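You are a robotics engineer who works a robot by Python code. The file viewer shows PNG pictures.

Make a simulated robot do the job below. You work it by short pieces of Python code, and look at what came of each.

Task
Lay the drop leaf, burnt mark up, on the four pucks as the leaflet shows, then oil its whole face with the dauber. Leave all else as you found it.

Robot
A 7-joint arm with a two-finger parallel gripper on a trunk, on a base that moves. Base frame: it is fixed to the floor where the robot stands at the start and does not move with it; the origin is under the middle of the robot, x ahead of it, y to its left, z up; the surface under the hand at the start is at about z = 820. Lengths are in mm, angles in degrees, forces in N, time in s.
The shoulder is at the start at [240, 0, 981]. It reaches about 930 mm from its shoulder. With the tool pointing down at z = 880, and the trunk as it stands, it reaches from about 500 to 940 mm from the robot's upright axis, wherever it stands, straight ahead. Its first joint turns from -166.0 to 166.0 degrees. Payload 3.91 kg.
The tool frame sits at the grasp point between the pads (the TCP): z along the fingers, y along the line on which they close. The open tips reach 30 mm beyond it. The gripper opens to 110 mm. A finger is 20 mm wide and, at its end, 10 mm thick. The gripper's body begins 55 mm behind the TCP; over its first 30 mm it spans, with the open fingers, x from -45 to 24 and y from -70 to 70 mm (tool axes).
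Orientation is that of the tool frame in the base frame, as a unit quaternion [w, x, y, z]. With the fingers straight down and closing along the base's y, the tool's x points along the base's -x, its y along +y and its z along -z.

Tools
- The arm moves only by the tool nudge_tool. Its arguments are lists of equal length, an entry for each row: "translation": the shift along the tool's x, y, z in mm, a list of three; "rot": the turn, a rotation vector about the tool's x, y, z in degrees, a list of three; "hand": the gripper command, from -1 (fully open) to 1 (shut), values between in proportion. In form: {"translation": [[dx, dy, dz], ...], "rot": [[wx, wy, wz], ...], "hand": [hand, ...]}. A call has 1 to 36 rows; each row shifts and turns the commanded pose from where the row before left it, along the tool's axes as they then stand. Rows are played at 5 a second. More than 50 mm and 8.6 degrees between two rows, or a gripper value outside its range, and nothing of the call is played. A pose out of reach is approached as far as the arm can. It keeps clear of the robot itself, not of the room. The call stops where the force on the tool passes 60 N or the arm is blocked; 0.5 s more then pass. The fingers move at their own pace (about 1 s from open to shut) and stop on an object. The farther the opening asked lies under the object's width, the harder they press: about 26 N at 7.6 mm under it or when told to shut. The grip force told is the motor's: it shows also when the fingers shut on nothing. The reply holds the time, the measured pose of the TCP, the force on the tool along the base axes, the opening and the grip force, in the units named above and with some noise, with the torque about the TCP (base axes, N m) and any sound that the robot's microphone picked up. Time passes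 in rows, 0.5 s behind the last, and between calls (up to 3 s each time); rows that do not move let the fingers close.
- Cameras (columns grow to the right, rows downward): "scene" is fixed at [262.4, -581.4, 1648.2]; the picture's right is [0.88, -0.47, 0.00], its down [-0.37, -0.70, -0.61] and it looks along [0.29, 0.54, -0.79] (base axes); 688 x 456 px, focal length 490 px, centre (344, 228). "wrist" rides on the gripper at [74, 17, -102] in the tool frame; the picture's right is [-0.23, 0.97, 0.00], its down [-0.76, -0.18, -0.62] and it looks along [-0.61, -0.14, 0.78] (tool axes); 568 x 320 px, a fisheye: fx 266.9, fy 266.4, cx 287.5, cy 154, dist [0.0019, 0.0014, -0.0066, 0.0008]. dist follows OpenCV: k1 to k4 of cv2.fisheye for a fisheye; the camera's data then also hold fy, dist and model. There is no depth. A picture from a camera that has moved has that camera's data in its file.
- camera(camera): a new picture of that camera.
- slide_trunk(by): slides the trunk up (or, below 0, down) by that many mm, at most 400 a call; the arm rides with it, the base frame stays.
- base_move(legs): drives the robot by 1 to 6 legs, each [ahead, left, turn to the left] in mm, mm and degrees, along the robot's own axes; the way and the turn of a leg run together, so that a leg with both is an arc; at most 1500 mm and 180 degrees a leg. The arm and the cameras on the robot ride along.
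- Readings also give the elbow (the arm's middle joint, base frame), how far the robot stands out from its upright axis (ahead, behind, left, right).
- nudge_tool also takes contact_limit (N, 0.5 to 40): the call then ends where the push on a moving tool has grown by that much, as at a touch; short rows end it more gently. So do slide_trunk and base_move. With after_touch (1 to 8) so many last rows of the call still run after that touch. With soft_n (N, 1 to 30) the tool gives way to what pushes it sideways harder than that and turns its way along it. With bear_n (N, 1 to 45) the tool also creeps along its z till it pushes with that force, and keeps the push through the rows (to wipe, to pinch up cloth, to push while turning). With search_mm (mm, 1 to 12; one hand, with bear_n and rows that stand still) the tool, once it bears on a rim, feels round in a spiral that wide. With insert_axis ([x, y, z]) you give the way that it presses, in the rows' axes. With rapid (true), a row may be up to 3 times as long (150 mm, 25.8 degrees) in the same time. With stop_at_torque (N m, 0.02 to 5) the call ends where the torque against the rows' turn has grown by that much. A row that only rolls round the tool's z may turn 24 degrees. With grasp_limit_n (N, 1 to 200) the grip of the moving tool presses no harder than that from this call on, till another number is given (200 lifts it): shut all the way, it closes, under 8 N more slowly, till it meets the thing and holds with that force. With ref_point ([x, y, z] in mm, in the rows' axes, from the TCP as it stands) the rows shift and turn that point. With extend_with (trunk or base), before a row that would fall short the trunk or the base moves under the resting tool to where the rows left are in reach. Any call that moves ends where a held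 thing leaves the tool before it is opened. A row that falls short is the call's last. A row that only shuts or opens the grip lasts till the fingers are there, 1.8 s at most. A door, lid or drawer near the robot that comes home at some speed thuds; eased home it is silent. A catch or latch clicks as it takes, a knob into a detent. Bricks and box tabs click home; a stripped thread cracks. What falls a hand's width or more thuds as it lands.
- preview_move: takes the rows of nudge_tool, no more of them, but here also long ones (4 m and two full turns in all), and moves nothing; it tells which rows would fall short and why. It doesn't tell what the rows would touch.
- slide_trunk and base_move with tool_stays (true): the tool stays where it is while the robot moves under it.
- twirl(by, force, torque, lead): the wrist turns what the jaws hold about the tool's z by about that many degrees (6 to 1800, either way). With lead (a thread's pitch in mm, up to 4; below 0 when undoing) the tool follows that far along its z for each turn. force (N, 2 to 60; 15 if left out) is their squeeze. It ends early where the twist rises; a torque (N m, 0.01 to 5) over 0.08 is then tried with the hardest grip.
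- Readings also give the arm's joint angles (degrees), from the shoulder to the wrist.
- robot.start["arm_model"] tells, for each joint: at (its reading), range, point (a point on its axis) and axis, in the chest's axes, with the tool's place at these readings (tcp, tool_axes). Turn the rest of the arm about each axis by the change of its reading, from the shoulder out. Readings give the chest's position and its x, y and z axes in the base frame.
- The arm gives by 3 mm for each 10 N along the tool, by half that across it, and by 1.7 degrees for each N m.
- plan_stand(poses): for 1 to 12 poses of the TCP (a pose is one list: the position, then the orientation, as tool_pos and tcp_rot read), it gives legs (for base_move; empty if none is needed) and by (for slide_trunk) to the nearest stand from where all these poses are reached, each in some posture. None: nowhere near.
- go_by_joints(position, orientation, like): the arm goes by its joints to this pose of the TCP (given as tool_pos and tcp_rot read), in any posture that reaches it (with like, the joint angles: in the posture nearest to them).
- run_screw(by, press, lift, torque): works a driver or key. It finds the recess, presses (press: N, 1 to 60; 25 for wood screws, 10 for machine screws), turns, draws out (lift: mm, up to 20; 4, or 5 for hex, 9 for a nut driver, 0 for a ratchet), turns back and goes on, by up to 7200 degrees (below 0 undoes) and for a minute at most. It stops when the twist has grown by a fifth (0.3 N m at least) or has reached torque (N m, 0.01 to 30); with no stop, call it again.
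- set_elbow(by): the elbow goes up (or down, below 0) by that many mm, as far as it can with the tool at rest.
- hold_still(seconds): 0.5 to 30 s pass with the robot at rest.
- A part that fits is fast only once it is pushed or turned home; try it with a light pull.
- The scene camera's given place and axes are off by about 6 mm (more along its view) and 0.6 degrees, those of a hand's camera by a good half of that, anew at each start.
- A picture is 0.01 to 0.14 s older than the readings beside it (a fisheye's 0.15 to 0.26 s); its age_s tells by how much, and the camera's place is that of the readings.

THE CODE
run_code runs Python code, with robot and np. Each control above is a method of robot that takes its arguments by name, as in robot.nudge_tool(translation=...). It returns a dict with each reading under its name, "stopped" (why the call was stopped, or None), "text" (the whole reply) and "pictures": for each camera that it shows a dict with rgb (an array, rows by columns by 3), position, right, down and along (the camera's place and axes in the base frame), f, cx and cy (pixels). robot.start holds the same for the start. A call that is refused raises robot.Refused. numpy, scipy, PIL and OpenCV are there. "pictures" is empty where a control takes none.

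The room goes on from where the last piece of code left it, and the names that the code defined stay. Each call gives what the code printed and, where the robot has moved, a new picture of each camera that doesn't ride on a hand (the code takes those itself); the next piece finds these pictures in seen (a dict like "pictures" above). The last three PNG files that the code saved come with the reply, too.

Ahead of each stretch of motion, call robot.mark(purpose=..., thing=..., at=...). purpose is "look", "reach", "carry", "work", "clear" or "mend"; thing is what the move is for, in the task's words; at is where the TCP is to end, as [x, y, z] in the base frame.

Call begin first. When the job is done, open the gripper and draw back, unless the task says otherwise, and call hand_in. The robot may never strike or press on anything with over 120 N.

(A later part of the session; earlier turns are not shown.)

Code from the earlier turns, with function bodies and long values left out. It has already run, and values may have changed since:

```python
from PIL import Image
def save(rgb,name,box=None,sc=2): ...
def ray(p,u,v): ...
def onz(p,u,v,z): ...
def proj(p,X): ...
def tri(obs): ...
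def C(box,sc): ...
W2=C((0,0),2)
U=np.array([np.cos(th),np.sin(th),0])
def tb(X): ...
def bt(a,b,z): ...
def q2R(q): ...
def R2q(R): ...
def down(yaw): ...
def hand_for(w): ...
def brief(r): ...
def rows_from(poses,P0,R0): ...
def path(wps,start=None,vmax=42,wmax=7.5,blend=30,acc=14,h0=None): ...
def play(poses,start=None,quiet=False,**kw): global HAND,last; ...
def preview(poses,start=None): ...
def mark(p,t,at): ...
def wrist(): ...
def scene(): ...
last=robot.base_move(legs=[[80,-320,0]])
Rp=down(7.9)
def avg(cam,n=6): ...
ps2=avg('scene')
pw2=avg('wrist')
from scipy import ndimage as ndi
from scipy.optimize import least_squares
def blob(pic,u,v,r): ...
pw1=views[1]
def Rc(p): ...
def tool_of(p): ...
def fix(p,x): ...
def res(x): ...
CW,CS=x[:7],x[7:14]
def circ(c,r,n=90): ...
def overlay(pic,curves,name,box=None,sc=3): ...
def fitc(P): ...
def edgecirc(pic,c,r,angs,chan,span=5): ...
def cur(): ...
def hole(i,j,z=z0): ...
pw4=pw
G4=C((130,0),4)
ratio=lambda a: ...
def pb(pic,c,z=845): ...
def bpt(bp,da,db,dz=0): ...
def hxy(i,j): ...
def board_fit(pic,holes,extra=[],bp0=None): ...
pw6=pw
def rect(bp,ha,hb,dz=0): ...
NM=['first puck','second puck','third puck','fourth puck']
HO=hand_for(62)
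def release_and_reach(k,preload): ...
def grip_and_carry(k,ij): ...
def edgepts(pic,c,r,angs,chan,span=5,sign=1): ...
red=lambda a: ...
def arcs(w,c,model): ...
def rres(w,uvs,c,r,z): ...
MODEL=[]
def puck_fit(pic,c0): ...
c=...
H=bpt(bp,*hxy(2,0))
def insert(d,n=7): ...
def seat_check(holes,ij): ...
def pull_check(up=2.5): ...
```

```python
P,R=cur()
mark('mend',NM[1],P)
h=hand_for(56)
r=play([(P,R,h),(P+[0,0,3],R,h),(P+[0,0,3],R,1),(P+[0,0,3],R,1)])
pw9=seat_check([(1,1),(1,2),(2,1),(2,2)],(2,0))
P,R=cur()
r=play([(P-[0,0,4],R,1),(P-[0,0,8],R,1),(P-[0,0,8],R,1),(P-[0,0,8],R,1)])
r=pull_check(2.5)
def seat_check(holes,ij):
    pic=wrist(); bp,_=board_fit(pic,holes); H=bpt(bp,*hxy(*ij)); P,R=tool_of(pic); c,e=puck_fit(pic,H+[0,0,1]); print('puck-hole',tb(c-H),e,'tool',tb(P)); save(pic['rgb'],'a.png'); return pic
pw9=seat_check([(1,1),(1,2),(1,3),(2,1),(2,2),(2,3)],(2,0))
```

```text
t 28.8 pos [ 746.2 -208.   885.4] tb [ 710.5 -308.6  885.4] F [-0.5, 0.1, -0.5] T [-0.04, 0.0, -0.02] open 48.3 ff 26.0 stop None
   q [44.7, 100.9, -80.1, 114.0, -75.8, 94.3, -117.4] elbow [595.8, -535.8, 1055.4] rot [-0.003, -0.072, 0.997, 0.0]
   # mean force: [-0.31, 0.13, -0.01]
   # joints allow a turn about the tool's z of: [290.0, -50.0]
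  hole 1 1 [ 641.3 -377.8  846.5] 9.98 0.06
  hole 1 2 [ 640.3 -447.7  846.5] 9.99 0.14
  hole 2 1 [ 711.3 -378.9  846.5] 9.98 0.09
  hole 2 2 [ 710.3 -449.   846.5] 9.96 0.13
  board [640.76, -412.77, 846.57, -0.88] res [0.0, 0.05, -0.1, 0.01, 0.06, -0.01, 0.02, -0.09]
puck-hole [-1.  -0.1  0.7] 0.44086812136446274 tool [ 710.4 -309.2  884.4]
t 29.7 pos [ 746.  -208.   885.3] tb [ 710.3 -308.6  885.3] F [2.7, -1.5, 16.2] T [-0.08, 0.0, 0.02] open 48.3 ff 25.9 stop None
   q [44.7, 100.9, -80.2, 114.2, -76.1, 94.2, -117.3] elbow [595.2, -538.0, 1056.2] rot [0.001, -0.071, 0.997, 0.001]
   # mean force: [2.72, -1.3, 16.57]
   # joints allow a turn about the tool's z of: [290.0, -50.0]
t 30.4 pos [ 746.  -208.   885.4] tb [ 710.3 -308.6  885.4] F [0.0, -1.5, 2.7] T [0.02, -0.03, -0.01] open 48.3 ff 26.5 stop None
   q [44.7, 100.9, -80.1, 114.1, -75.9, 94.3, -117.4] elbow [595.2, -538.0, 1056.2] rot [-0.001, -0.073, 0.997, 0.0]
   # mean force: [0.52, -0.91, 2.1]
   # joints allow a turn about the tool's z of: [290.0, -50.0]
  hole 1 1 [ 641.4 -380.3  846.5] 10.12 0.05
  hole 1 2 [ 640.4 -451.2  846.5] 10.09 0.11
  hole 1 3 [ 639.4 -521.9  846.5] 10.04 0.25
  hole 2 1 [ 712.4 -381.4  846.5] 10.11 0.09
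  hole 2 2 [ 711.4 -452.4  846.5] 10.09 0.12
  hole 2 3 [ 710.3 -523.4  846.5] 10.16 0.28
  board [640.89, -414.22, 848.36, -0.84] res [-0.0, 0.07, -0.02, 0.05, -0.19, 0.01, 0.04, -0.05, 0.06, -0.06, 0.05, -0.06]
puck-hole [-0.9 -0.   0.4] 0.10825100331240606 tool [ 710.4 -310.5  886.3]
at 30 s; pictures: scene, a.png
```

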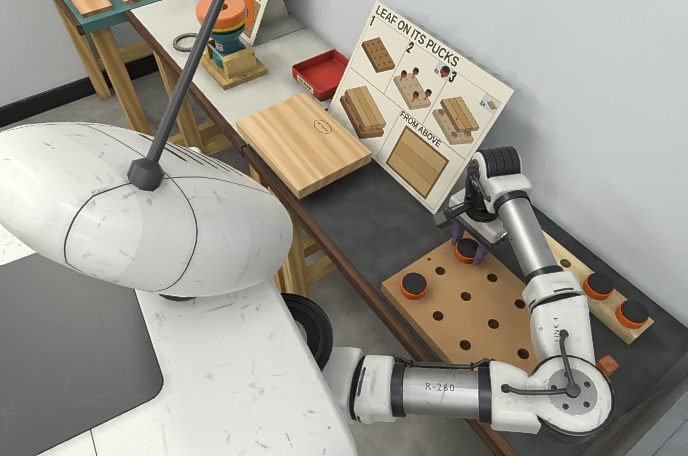

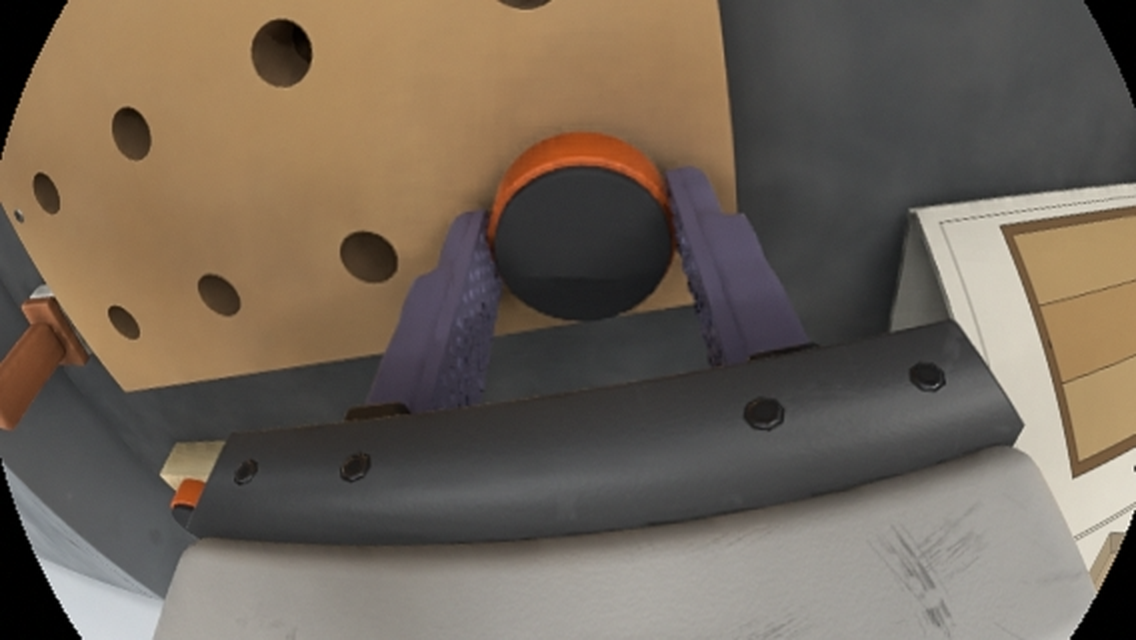

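```python
def pull_check(up=2.5):
    P,R=cur(); pre=last['force'][2]*0.47
    return play([(P+[0,0,up],R,1)]*3,start=(P-[0,0,pre],R))
mark('work',NM[1],cur()[0])
r=pull_check(2.2)
pw9=seat_check([(1,1),(1,2),(1,3),(2,1),(2,2),(2,3)],(2,0))
```

```text
t 31.1 pos [ 745.8 -207.9  889.3] tb [ 710.1 -308.4  889.3] F [0.0, 0.6, -0.5] T [0.0, -0.01, -0.02] open 48.3 ff 25.2 stop None
   q [44.7, 101.1, -79.8, 113.9, -75.5, 94.6, -117.5] elbow [595.1, -532.7, 1057.4] rot [-0.002, -0.072, 0.997, 0.0]
   # mean force: [0.32, -0.25, -0.07]
   # joints allow a turn about the tool's z of: [290.0, -50.0]
  hole 1 1 [ 640.8 -379.9  846.5] 10.04 0.07
  hole 1 2 [ 640.  -450.1  846.5] 9.99 0.11
  hole 1 3 [ 639.2 -520.3  846.5] 9.91 0.19
  hole 2 1 [ 711.2 -380.9  846.5] 10.07 0.09
  hole 2 2 [ 710.3 -451.2  846.5] 10.02 0.15
  hole 2 3 [ 709.5 -521.5  846.5] 10.0 0.27
  board [640.43, -414.54, 847.14, -0.71] res [0.01, 0.08, -0.06, 0.09, -0.14, 0.03, 0.07, -0.08, 0.08, -0.06, -0.03, -0.09]
puck-hole [-0.9  0.1  3.5] 0.1256607340643407 tool [ 709.8 -310.6  888.1]
at 31 s; pictures: scene, a.png
```

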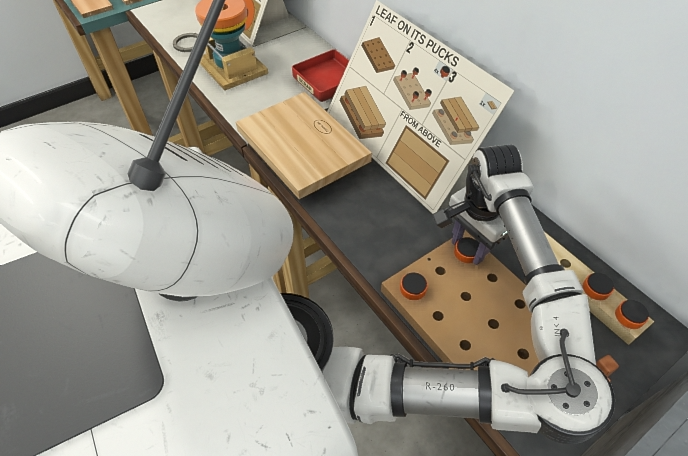

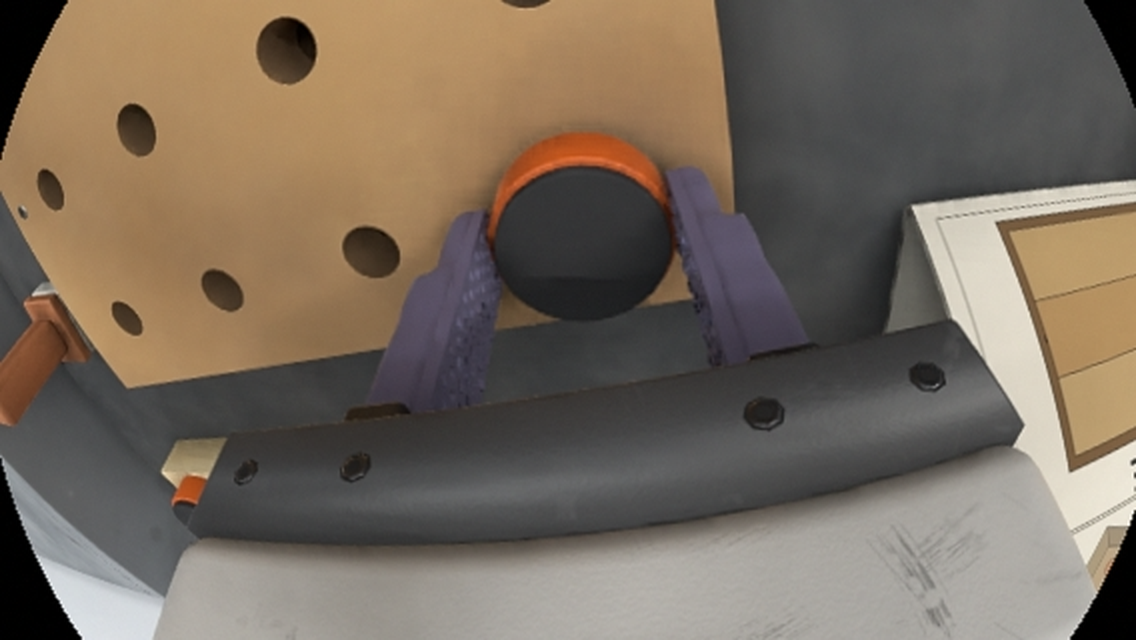

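```python
P,R=cur()
mark('work',NM[1],P-[0,0,3])
S_=P-[0,0,3.1]+0.7*U
zs=[12,22,26,23,19,15,11,7,3,-1,-5,-9,-13,-16,-16,-16]
r=play([(S_+[0,0,z],R,1) for z in zs])
pw9=seat_check([(1,1),(1,2),(1,3),(2,1),(2,2),(2,3)],(2,0))
r=pull_check(1.5)
pw9=seat_check([(1,1),(1,2),(1,3),(2,1),(2,2),(2,3)],(2,0))
```

```text
t 34.4 pos [ 746.9 -208.9  882.4] tb [ 711.1 -309.6  882.4] F [-1.6, -0.3, 27.2] T [-0.01, 0.03, 0.01] open 48.4 ff 26.2 stop None
   q [44.6, 100.5, -80.6, 114.1, -76.6, 93.9, -117.5] elbow [596.0, -536.4, 1053.2] rot [0.002, -0.072, 0.997, 0.002]
   # mean force: [-1.32, -0.78, 27.3]
   # joints allow a turn about the tool's z of: [290.0, -50.0]
  hole 1 1 [ 639.9 -379.8  846.5] 10.08 0.06
  hole 1 2 [ 639.  -450.3  846.5] 10.05 0.12
  hole 1 3 [ 638.  -520.9  846.5] 9.96 0.22
  hole 2 1 [ 710.5 -380.7  846.5] 10.06 0.12
  hole 2 2 [ 709.6 -451.3  846.5] 10.02 0.13
  hole 2 3 [ 708.5 -521.9  846.5] 10.06 0.28
  board [639.42, -414.03, 847.66, -0.8] res [0.03, 0.06, -0.04, -0.06, -0.03, 0.01, 0.01, -0.03, -0.02, -0.03, 0.04, 0.05]
puck-hole [-0.1  0.2  0.3] 0.10545243168935681 tool [ 709.8 -310.   882.1]
t 35.1 pos [ 747.1 -209.1  883.8] tb [ 711.3 -309.8  883.8] F [-1.1, -0.6, -0.2] T [0.0, 0.04, 0.01] open 48.4 ff 26.0 stop None
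   q [44.6, 100.8, -80.3, 113.9, -76.0, 94.3, -117.5] elbow [595.2, -536.4, 1052.5] rot [-0.002, -0.073, 0.997, 0.001]
   # mean force: [-0.43, 0.05, -0.48]
   # joints allow a turn about the tool's z of: [290.0, -50.0]
  hole 1 1 [ 641.  -378.8  846.5] 10.19 0.07
  hole 1 2 [ 640.1 -450.   846.5] 10.16 0.14
  hole 1 3 [ 639.3 -521.2  846.5] 10.16 0.3
  hole 2 1 [ 712.4 -379.8  846.5] 10.21 0.12
  hole 2 2 [ 711.5 -451.2  846.5] 10.12 0.14
  hole 2 3 [ 710.6 -522.6  846.5] 10.14 0.27
  board [640.58, -412.27, 849.06, -0.73] res [-0.01, 0.11, -0.12, 0.04, -0.16, 0.04, 0.1, -0.06, 0.1, -0.07, 0.03, -0.13]
puck-hole [-0.2  0.   1.3] 0.10707757846521913 tool [ 710.9 -308.4  884.5]
at 35 s; pictures: scene, a.png
```

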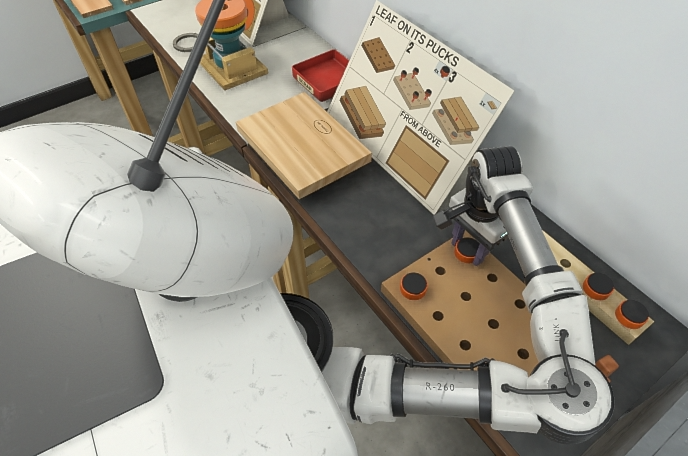

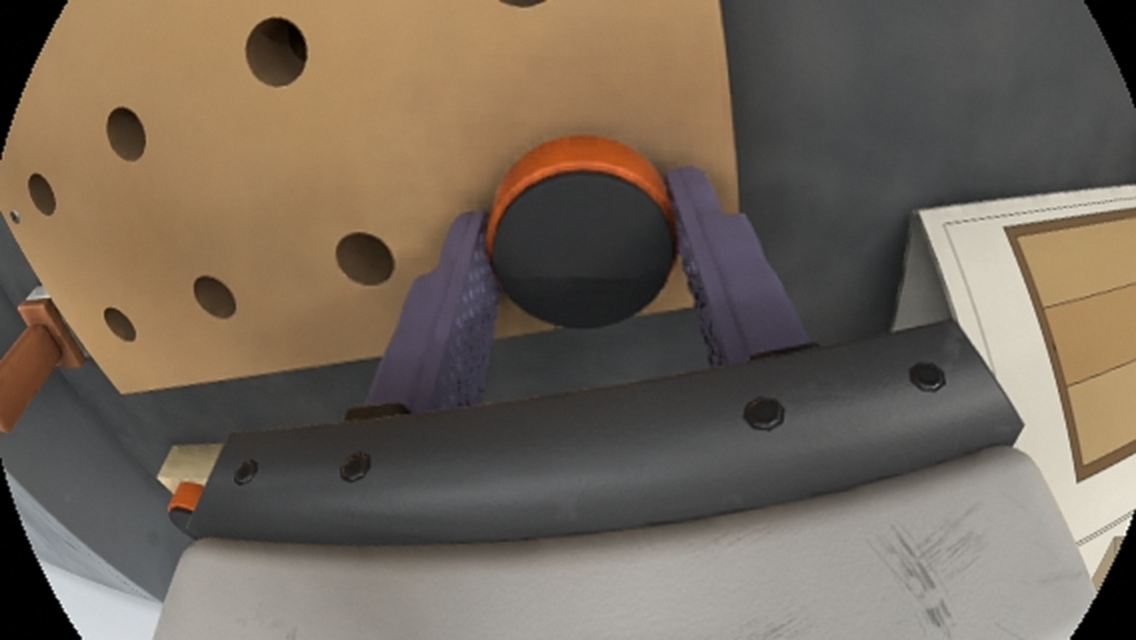

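```python
BP=np.array([640.1,-413.7,847.4,-0.78])
PK=[bt(854-k,-368.7-71.7*k,881.5) for k in range(4)]
def release_and_reach(k,dz=0):
    P,R=cur(); P0=P-[0,0,max(last['force'][2],0)*0.47]; P=P+[0,0,dz]
    mark('clear',NM[k-1],P)
    play([(P,R,HO),(P,R,HO)],start=(P0,R),quiet=True)
    mark('reach',NM[k],PK[k])
    pp=path([(np.array([P[0],P[1],935]),Rp,HO),(np.array([*PK[k][:2],935]),Rp,HO),(PK[k],Rp,HO)],blend=25,acc=9)
    play(pp+[pp[-1]])
def grip_and_carry(k,ij):
    pic=wrist(); P,R=tool_of(pic); c,e=puck_fit(pic,[*PK[k][:2],847]); print('puck',tb(c),e,'tool',tb(P)); save(pic['rgb'],'b.png')
    assert np.linalg.norm((c-P)[:2])<5
    g=np.array([c[0],c[1],P[2]]) if np.linalg.norm((c-P)[:2])>1.5 else P
    r=play([(g,R,1.0),(g,R,1.0),(g,R,1.0)])
    assert 46<r['opening']<52
    H=bpt(BP,*hxy(*ij)); tgt=H+[0,0,34+26]
    mark('carry',NM[k],H+[0,0,34])
    P,R=cur()
    pp=path([(P+[0,0,62],Rp,1),(tgt+[0,0,30],Rp,1),(tgt,Rp,1)],blend=25,acc=9)
    play(pp+[pp[-1]])
    pic=wrist(); save(pic['rgb'],'a.png'); return pic
release_and_reach(2,-1.5)
pw10=grip_and_carry(2,(0,3))
```

```text
t 38.8 pos [ 913.6 -389.   881.3] tb [ 851.5 -510.9  881.3] F [0.1, 0.1, 1.2] T [-0.01, 0.0, 0.0] open 62.6 ff 0.1 stop None
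   q [46.4, 97.7, -83.5, 77.3, -83.9, 97.9, -155.9] elbow [590.8, -547.5, 1033.4] rot [0.0, -0.067, 0.998, 0.0]
   # joints allow a turn about the tool's z of: [330.0, -10.0]
puck [ 846.4 -511.8  854.8] 1.1140684746906886 tool [ 851.4 -510.6  881.3]
Traceback (most recent call last):
  File "code28", line 24, in <module>
    pw10=grip_and_carry(2,(0,3))
  File "code28", line 13, in grip_and_carry
    assert np.linalg.norm((c-P)[:2])<5
           ^^^^^^^^^^^^^^^^^^^^^^^^^^^
AssertionError
at 39 s; pictures: scene, b.png
```

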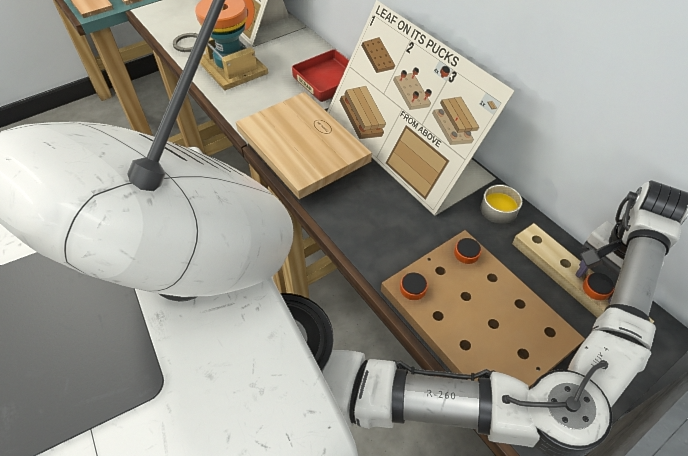

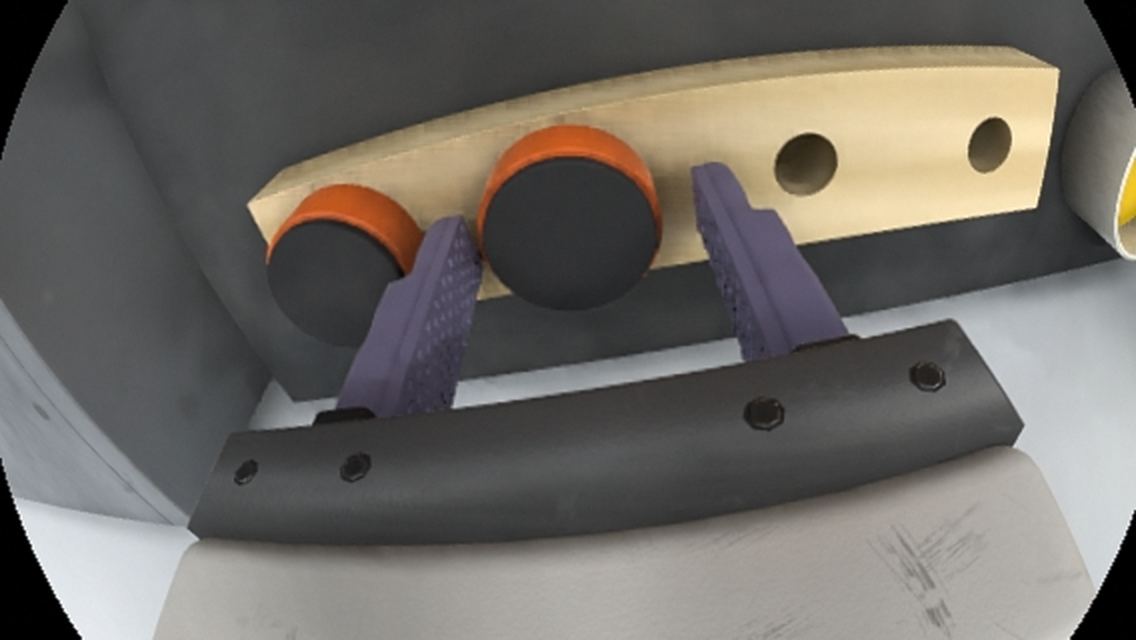

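```python
def grip_and_carry(k,ij):
    pic=wrist(); P,R=tool_of(pic); w=fix(pic,CW); c0=np.array([*PK[k][:2],846.5])
    A_=arcs(w,c0,MODEL)[:2]
    f=least_squares(lambda c:np.concatenate([rres(w,uvs,np.array([c[0],c[1],0]),m[0],846.5+m[1]) for uvs,m in zip(A_,MODEL)]),c0[:2],loss='soft_l1',f_scale=.2); c=np.array([*f.x,846.5])
    print('puck',tb(c),np.std(f.fun),'tool',tb(P)); save(pic['rgb'],'b.png')
    assert np.linalg.norm((c-P)[:2])<5
    g=np.array([c[0],c[1],P[2]]) if np.linalg.norm((c-P)[:2])>1.0 else P
    r=play([(g,R,1.0),(g,R,1.0),(g,R,1.0)])
    assert 46<r['opening']<52
    H=bpt(BP,*hxy(*ij)); tgt=H+[0,0,35+26]
    mark('carry',NM[k],H+[0,0,35])
    P,R=cur()
    pp=path([(P+[0,0,62],Rp,1),(tgt+[0,0,30],Rp,1),(tgt,Rp,1)],blend=25,acc=9)
    play(pp+[pp[-1]])
    pic=wrist(); save(pic['rgb'],'a.png'); return pic
pw10=grip_and_carry(2,(0,3))
```

```text
puck [ 849.1 -512.9  846.5] 0.36094702559621217 tool [ 851.4 -510.6  881.3]
t 40.1 pos [ 912.3 -392.8  880.7] tb [ 849.7 -514.5  880.7] F [-0.4, 0.1, -0.1] T [-0.01, 0.02, 0.0] open 48.3 ff 26.6 stop None
   q [46.9, 97.7, -83.4, 77.7, -83.8, 97.9, -156.0] elbow [591.7, -548.8, 1035.0] rot [0.0, -0.067, 0.998, 0.0]
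   # mean force: [-0.22, -0.15, 0.03]
   # joints allow a turn about the tool's z of: [330.0, -10.0]
t 43.2 pos [ 634.3 -434.1  907.5] tb [ 568.6 -517.2  907.5] F [-0.5, -1.0, -0.4] T [-0.02, -0.01, -0.02] open 48.3 ff 26.1 stop None
   q [88.4, 99.5, -70.7, 131.4, -70.0, 98.1, -141.8] elbow [366.7, -663.4, 1050.5] rot [-0.002, -0.067, 0.998, -0.003]
   # joints allow a turn about the tool's z of: [80.0, -30.0]
at 43 s; pictures: scene, b.png, a.png
```

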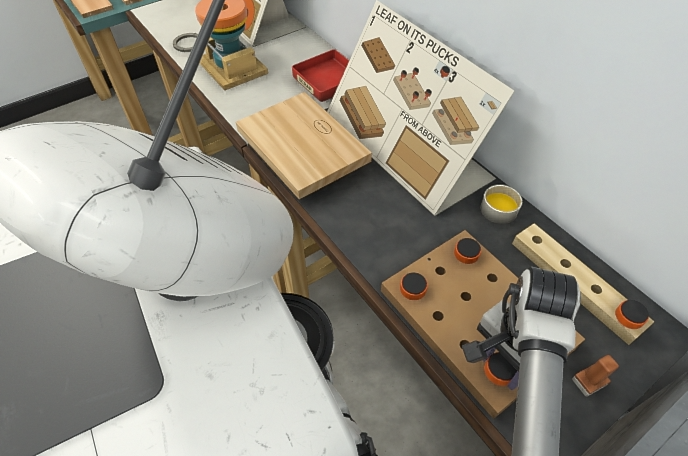

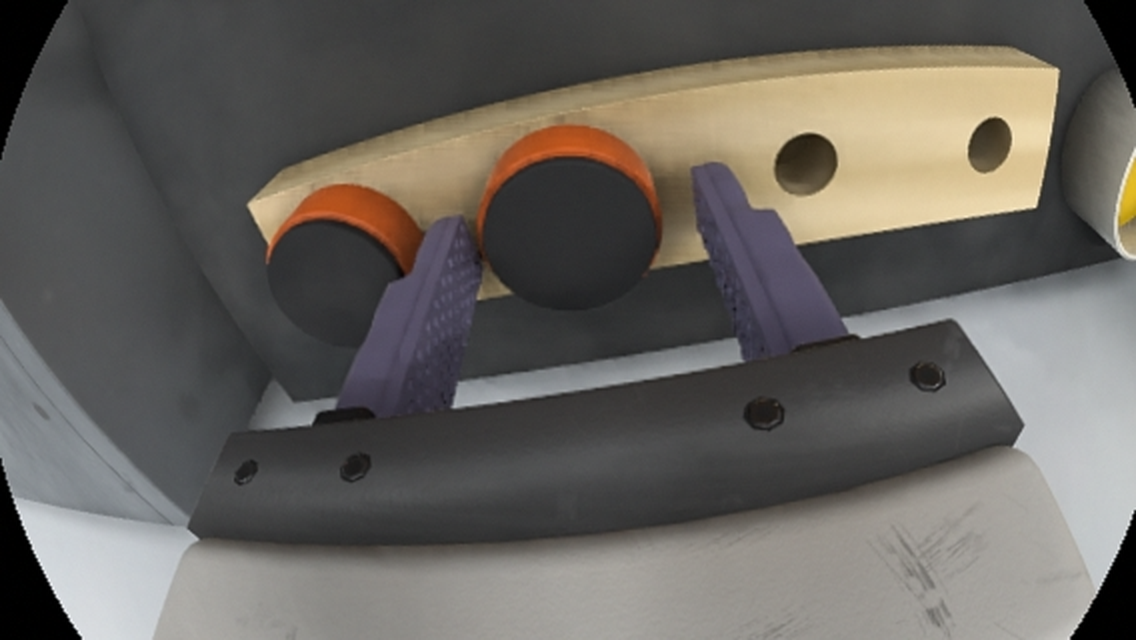

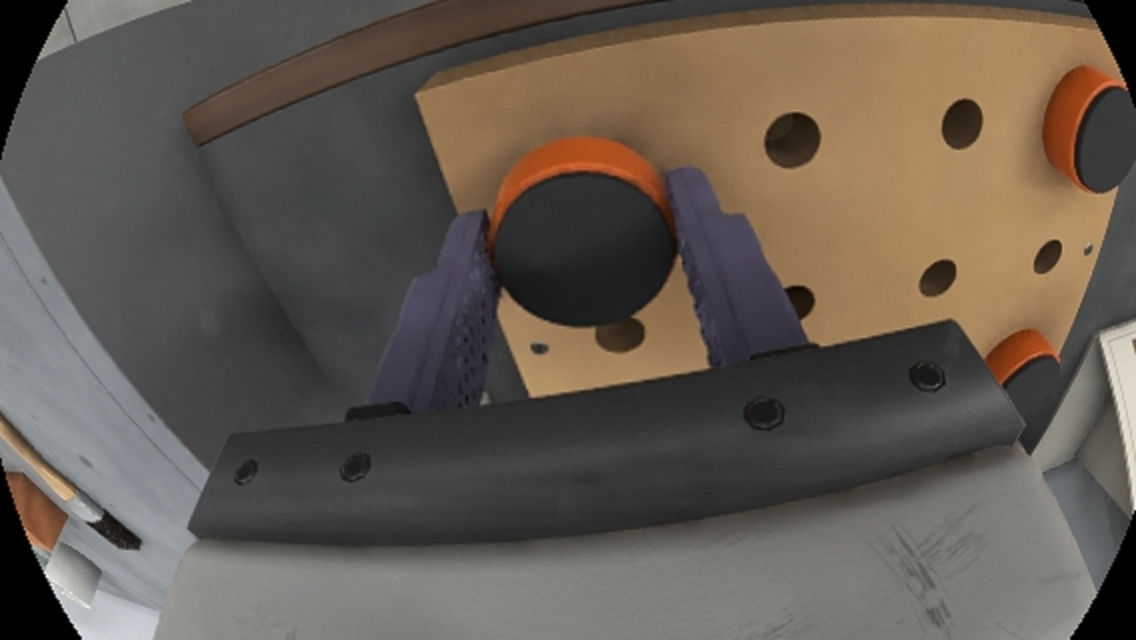

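```python
def align_insert(pic,holes,ij,k,extra=[]):
    bp,_=board_fit(pic,holes,extra); H=bpt(bp,*hxy(*ij)); P,R=tool_of(pic); c,e=puck_fit(pic,P-[0,0,34])
    print('hole',tb(H),'puck',tb(c),e,'in tool',R.inv().apply(c-P))
    assert e<0.5 and np.linalg.norm((H-c)[:2])<4
    mark('carry',NM[k],H+[0,0,34])
    d=(H-c); d[2]=-3
    return play([(P+d,R,1)]*8,bear_n=12)
hs=[(0,1),(0,2),(1,0),(1,1)]
r=align_insert(pw10,hs,(0,3),2,[((-110,-150),W2(415,95))])
pw11=seat_check(hs,(0,3))
```

```text
hole 0 1 [ 568.9 -377.   847.4] 9.93 0.1
  hole 0 2 [ 567.9 -446.7  847.4] 9.96 0.06
  hole 1 0 [ 639.5 -307.6  847.4] 9.93 0.21
  hole 1 1 [ 638.6 -377.7  847.4] 9.84 0.16
  board [638.99, -411.89, 846.41, -0.55] res [-0.03, 0.05, 0.22, 0.37, -0.21, -0.28, 0.06, -0.11, -0.17, -0.15]
hole [ 568.  -516.2  846.4] puck [ 569.7 -517.3  871. ] 0.17086560082620075 in tool [-1.8  0.3 35.5]
t 45.1 pos [ 632.3 -433.9  884. ] tb [ 566.7 -516.7  884. ] F [-0.3, -0.2, 12.9] T [0.12, 0.03, 0.07] open 48.3 ff 26.6 stop None
   q [88.9, 97.6, -73.8, 133.2, -73.4, 96.4, -141.4] elbow [361.1, -667.9, 1035.0] rot [0.001, -0.066, 0.998, -0.001]
   # mean force: [-1.06, -0.43, 2.0]
   # joints allow a turn about the tool's z of: [110.0, -30.0]
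  hole 0 1 [ 571.  -374.9  847.4] 10.13 0.11
  hole 0 2 [ 570.1 -445.9  847.4] 10.15 0.09
  hole 1 0 [ 643.1 -304.1  847.4] 10.22 0.3
  hole 1 1 [ 642.3 -375.6  847.4] 10.18 0.99
  board [639.26, -412.76, 849.76, -0.68] res [0.14, -0.05, -0.04, 0.06, -0.14, -0.04]
puck-hole [ 0.2  0.4 -0.7] 0.10098636055311863 tool [ 566.3 -516.6  884.8]
at 45 s; pictures: scene, a.png
```

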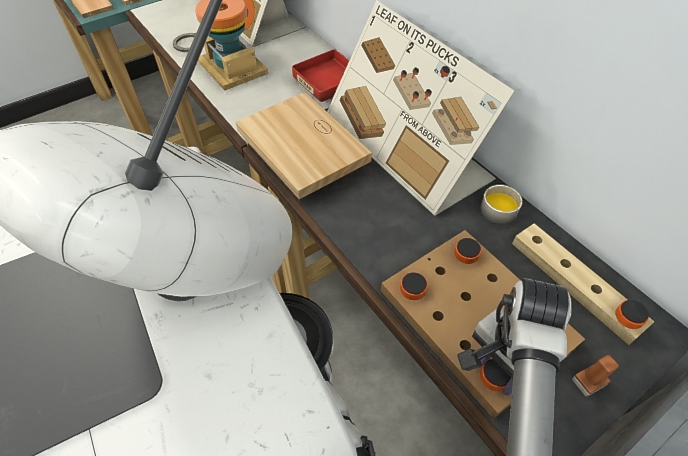

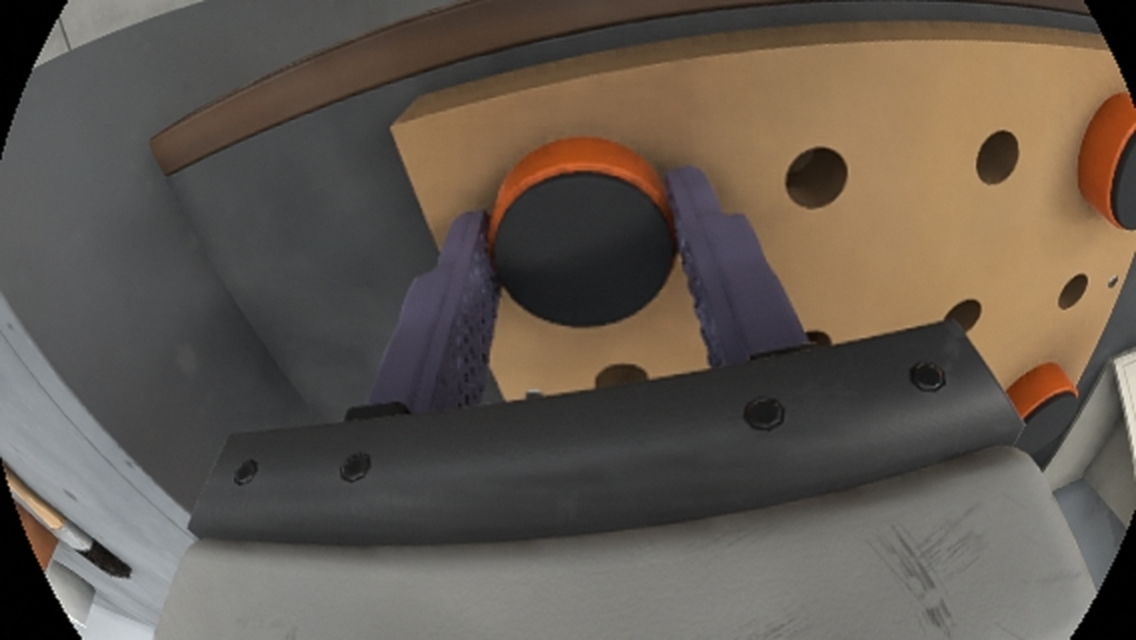

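```python
PK[3]=bt(848.5,-584.8,881.5)
k=3
P,R=cur(); P0=P-[0,0,max(last['force'][2],0)*0.47]
mark('clear',NM[k-1],P)
play([(P,R,HO),(P,R,HO)],start=(P0,R),quiet=True)
mark('reach',NM[k],PK[k])
pp=path([(np.array([P[0],P[1],950]),Rp,HO),(np.array([*PK[k][:2],950]),Rp,HO),(PK[k],Rp,HO)],blend=30,acc=9)
preview(pp)
play(pp+[pp[-1]])
pw12=grip_and_carry(3,(2,3))
```

```text
every row is in reach
t 49.0 pos [ 921.3 -462.6  882. ] tb [ 849.  -584.8  882. ] F [0.3, 0.2, 0.4] T [-0.01, 0.0, 0.0] open 62.5 ff 0.0 stop None
   q [49.7, 99.0, -85.9, 70.9, -82.9, 96.8, -165.8] elbow [580.1, -562.5, 1037.9] rot [0.001, -0.066, 0.998, -0.001]
   # joints allow a turn about the tool's z of: [350.0, 0.0]
puck [ 848.7 -584.5  846.5] 0.22173889684733952 tool [ 849.1 -584.   880.3]
t 50.4 pos [ 922.1 -461.2  880.6] tb [ 850.  -583.6  880.6] F [0.6, -0.4, -0.5] T [0.02, -0.01, -0.01] open 48.2 ff 26.1 stop None
   q [49.8, 99.0, -85.9, 71.0, -83.0, 96.8, -165.8] elbow [579.3, -561.1, 1037.6] rot [0.001, -0.066, 0.998, -0.002]
   # mean force: [-0.16, -0.39, 0.0]
   # joints allow a turn about the tool's z of: [350.0, 0.0]
t 53.0 pos [ 772.9 -418.3  911. ] tb [ 708.1 -520.6  911. ] F [0.2, 0.3, -0.4] T [0.0, -0.01, 0.0] open 48.2 ff 26.1 stop None
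   q [68.0, 101.1, -78.1, 107.1, -75.5, 98.1, -146.9] elbow [484.6, -628.8, 1055.6] rot [-0.003, -0.071, 0.997, 0.001]
   # joints allow a turn about the tool's z of: [170.0, -20.0]
at 53 s; pictures: scene, b.png, a.png
```

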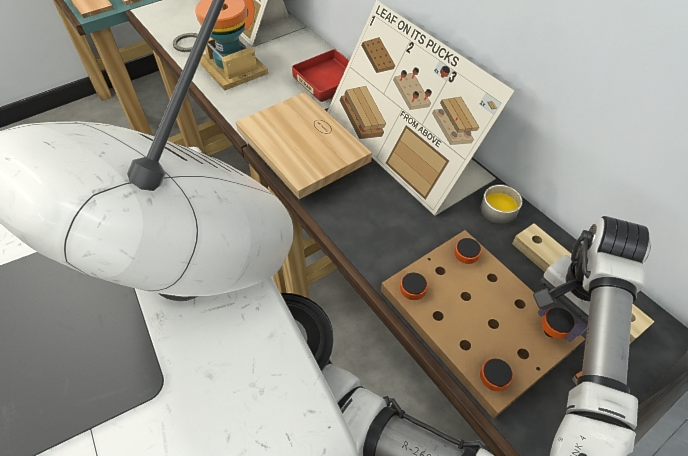

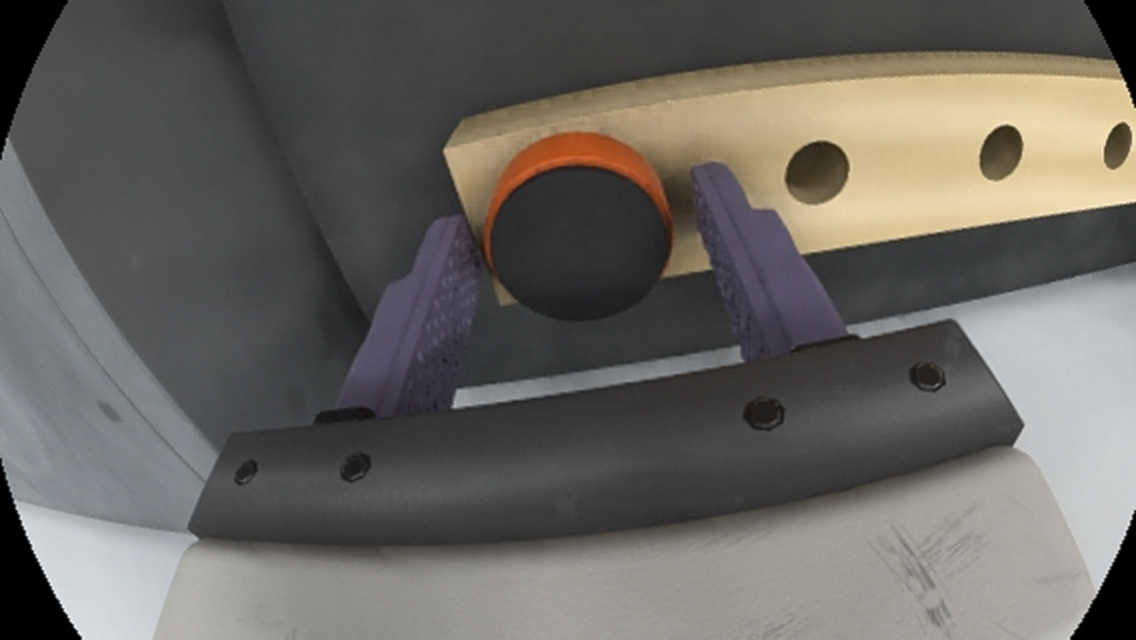

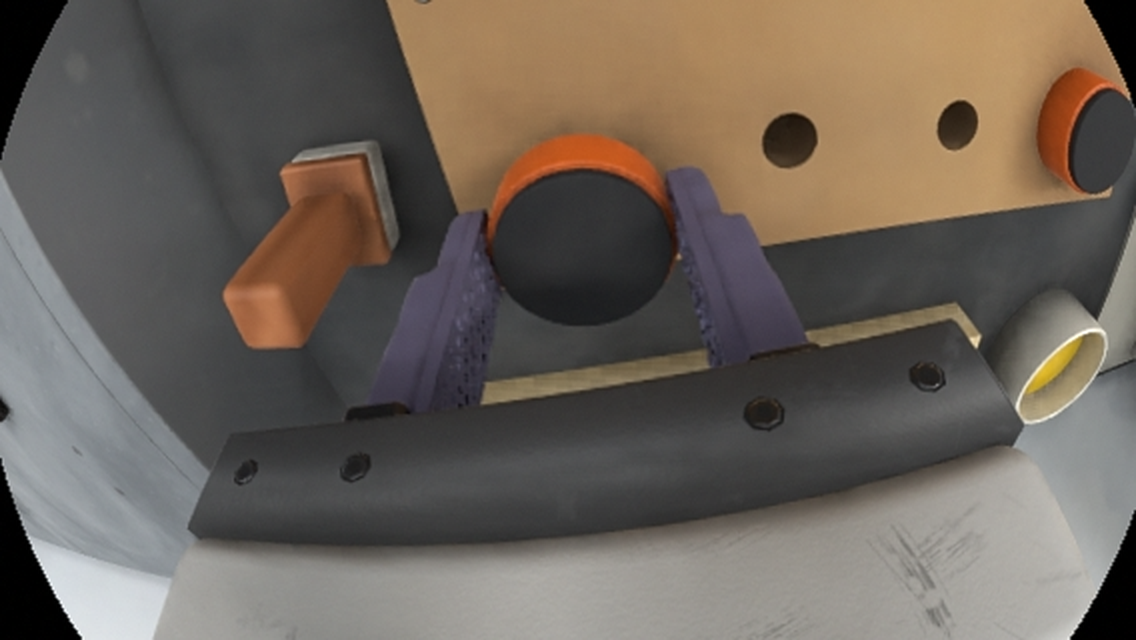

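```python
def lineobs(w,X,n,chan=red,span=5,sign=-1):
    img=chan(np.asarray(w['rgb'],float)); rr=np.arange(-span,span,0.1); uv=np.array([proj(w,X+q*n) for q in rr])
    g=ndi.map_coordinates(img,[uv[:,1],uv[:,0]],order=1); d=sign*ndi.gaussian_filter1d(g,4,order=1); return uv[int(np.argmax(d))]
def board_fit2(pic,holes,edges):
    w=fix(pic,CW); _,obs=board_fit(pic,holes); E=[]
    for (da,db),(na,nb) in edges:
        n=bpt(BP,na,nb)-bpt(BP,0,0); E.append(((da,db),(na,nb),lineobs(w,bpt(BP,da,db),n)))
    def f_(b):
        r=[proj(w,bpt(b,*d))-uv for d,uv in obs]
        r+=[[0.5*(onz(w,*uv,b[2])-bpt(b,*d))@(bpt(b,*n)-bpt(b,0,0))] for d,n,uv in E]
        return np.concatenate(r)
    f=least_squares(f_,BP); print('  board2',f.x.round(2).tolist(),f.fun.round(2).tolist()); return f.x
ed=[((a,-150),(0,-1)) for a in (10,25,40,55,70)]+[((110,b),(1,0)) for b in (-25,0,25,50,75)]
bp=board_fit2(pw12,[(2,1),(2,2)],ed); H=bpt(bp,*hxy(2,3)); P,R=tool_of(pw12); c,e=puck_fit(pw12,P-[0,0,35])
print('hole',tb(H),'puck',tb(c),e,'in tool',R.inv().apply(c-P))
assert e<0.5 and np.linalg.norm((H-c)[:2])<3
mark('carry',NM[3],H+[0,0,35])
d=H-c; d[2]=-5
r=play([(P+d,R,1)]*8,bear_n=12)
pw13=wrist(); save(pw13['rgb'],'a.png')
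bp=board_fit2(pw13,[(2,1),(2,2)],ed[1:]); H=bpt(bp,*hxy(2,3)); c,e=puck_fit(pw13,H); print(tb(c-H),e)
```

```text
hole 2 1 [ 710.  -378.6  847.4] 9.97 0.09
  hole 2 2 [ 709.  -448.7  847.4] 9.92 0.08
  board [639.43, -412.84, 847.68, -0.82] res [-0.0, 0.0, -0.0, -0.0]
  board2 [639.66, -412.5, 847.13, -0.85] [-0.13, 0.03, 0.15, -0.06, -0.06, -0.07, -0.03, -0.04, 0.05, -0.07, 0.07, 0.05, -0.16, 0.07]
hole [ 708.1 -518.5  847.1] puck [ 709.5 -519.6  873.5] 0.16293396331672186 in tool [-1.   0.1 35.1]
t 54.9 pos [ 771.9 -417.1  882.3] tb [ 707.2 -519.2  882.3] F [0.1, 0.4, 14.8] T [-0.08, 0.0, 0.04] open 48.2 ff 26.1 stop None
   q [68.3, 99.2, -80.6, 109.1, -78.2, 96.0, -146.1] elbow [487.1, -631.3, 1047.4] rot [-0.001, -0.072, 0.997, -0.001]
   # mean force: [-0.09, -0.26, 2.84]
   # joints allow a turn about the tool's z of: [230.0, -20.0]
  hole 2 1 [ 709.5 -377.8  847.4] 10.01 0.1
  hole 2 2 [ 708.7 -448.2  847.4] 10.07 0.08
  board [638.71, -412.64, 848.15, -0.69] res [0.0, 0.0, 0.0, 0.0]
  board2 [638.79, -412.59, 848.0, -0.65] [-0.04, -0.03, 0.05, 0.04, -0.06, -0.04, 0.03, -0.0, 0.03, 0.16, -0.06, 0.02, -0.1]
[-0.1  0.3 -0.1] 0.0958442707433139
at 55 s; pictures: scene, a.png
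```

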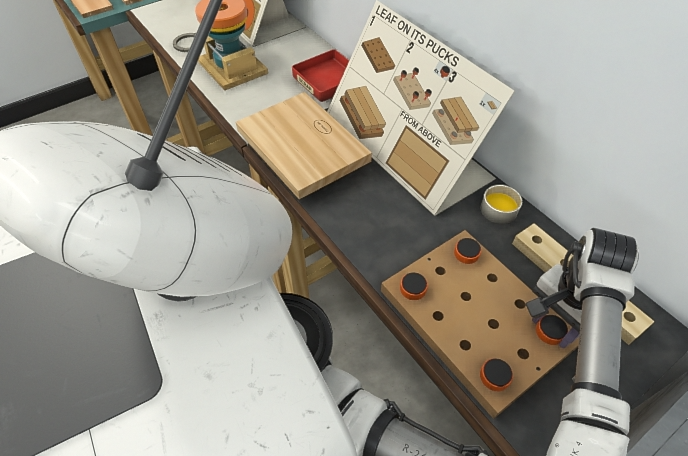

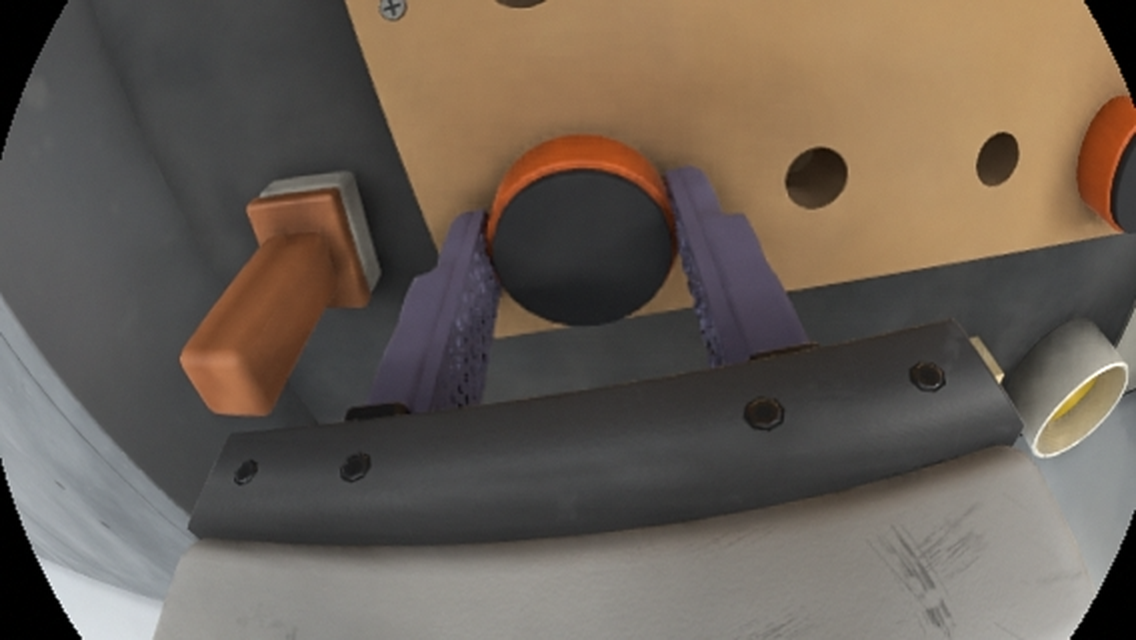

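```python
def montage(items,name):
    ims=[]
    for rgb,box,sc in items:
        im=Image.fromarray(np.asarray(rgb).astype(np.uint8)).crop(box); ims.append(im.resize((int(im.width*sc),int(im.height*sc)),Image.LANCZOS))
    Wd=sum(i.width for i in ims); Hh=max(i.height for i in ims); o=Image.new('RGB',(Wd,Hh)); x_=0
    for i in ims: o.paste(i,(x_,0)); x_+=i.width
    o.save(name)
montage([(pw2['rgb'],(498,0,568,130),7),(pw6['rgb'],(498,80,568,210),7)],'a.png')
save(pw1['rgb'],'b.png',(330,0,568,190),5)
save(ps2['rgb'],'c.png',(285,140,385,210),12)
w=fix(pw4,CW); P,R=tool_of(pw4)
def on_tool_x(w,P,R,u,v,xx):
    o=R.inv().apply(w['position']-P); d=R.inv().apply(ray(w,u,v)); return o+d*(xx-o[0])/d[0]
for q in [(862,335),(915,324),(950,355),(980,415),(1028,420),(1055,470),(1110,570),(1170,665)]+[(408,430),(350,440),(310,540),(262,567),(230,640),(158,815)]:
    print(q,on_tool_x(w,P,R,*G4(*q),10))
for q in [(952,320),(1022,425),(232,433),(188,527)]:
    print(q,on_tool_x(w,P,R,*W2(*q),24))
```

```text
(862, 335) [10.  31.9 29.3]
(915, 324) [10.  39.2 29.9]
(950, 355) [10.  41.2 19.2]
(980, 415) [10.  40.7  3.5]
(1028, 420) [10.  45.5  0.7]
(1055, 470) [10.  45.  -9.9]
(1110, 570) [ 10.   44.7 -27.1]
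(1170, 665) [ 10.   45.3 -40.2]
(408, 430) [ 10.  -30.6  28.7]
(350, 440) [ 10.  -39.7  30. ]
(310, 540) [ 10.  -39.1   4.8]
(262, 567) [ 10.  -44.7   1.1]
(230, 640) [ 10.  -44.6 -12.7]
(158, 815) [ 10.  -44.6 -38.5]
(952, 320) [ 24.   53.4 -55.8]
(1022, 425) [ 24.   53.6 -73.7]
(232, 433) [ 24.  -51.9 -55.7]
(188, 527) [ 24.  -52.2 -73.6]
at 55 s; pictures: a.png, b.png, c.png
```

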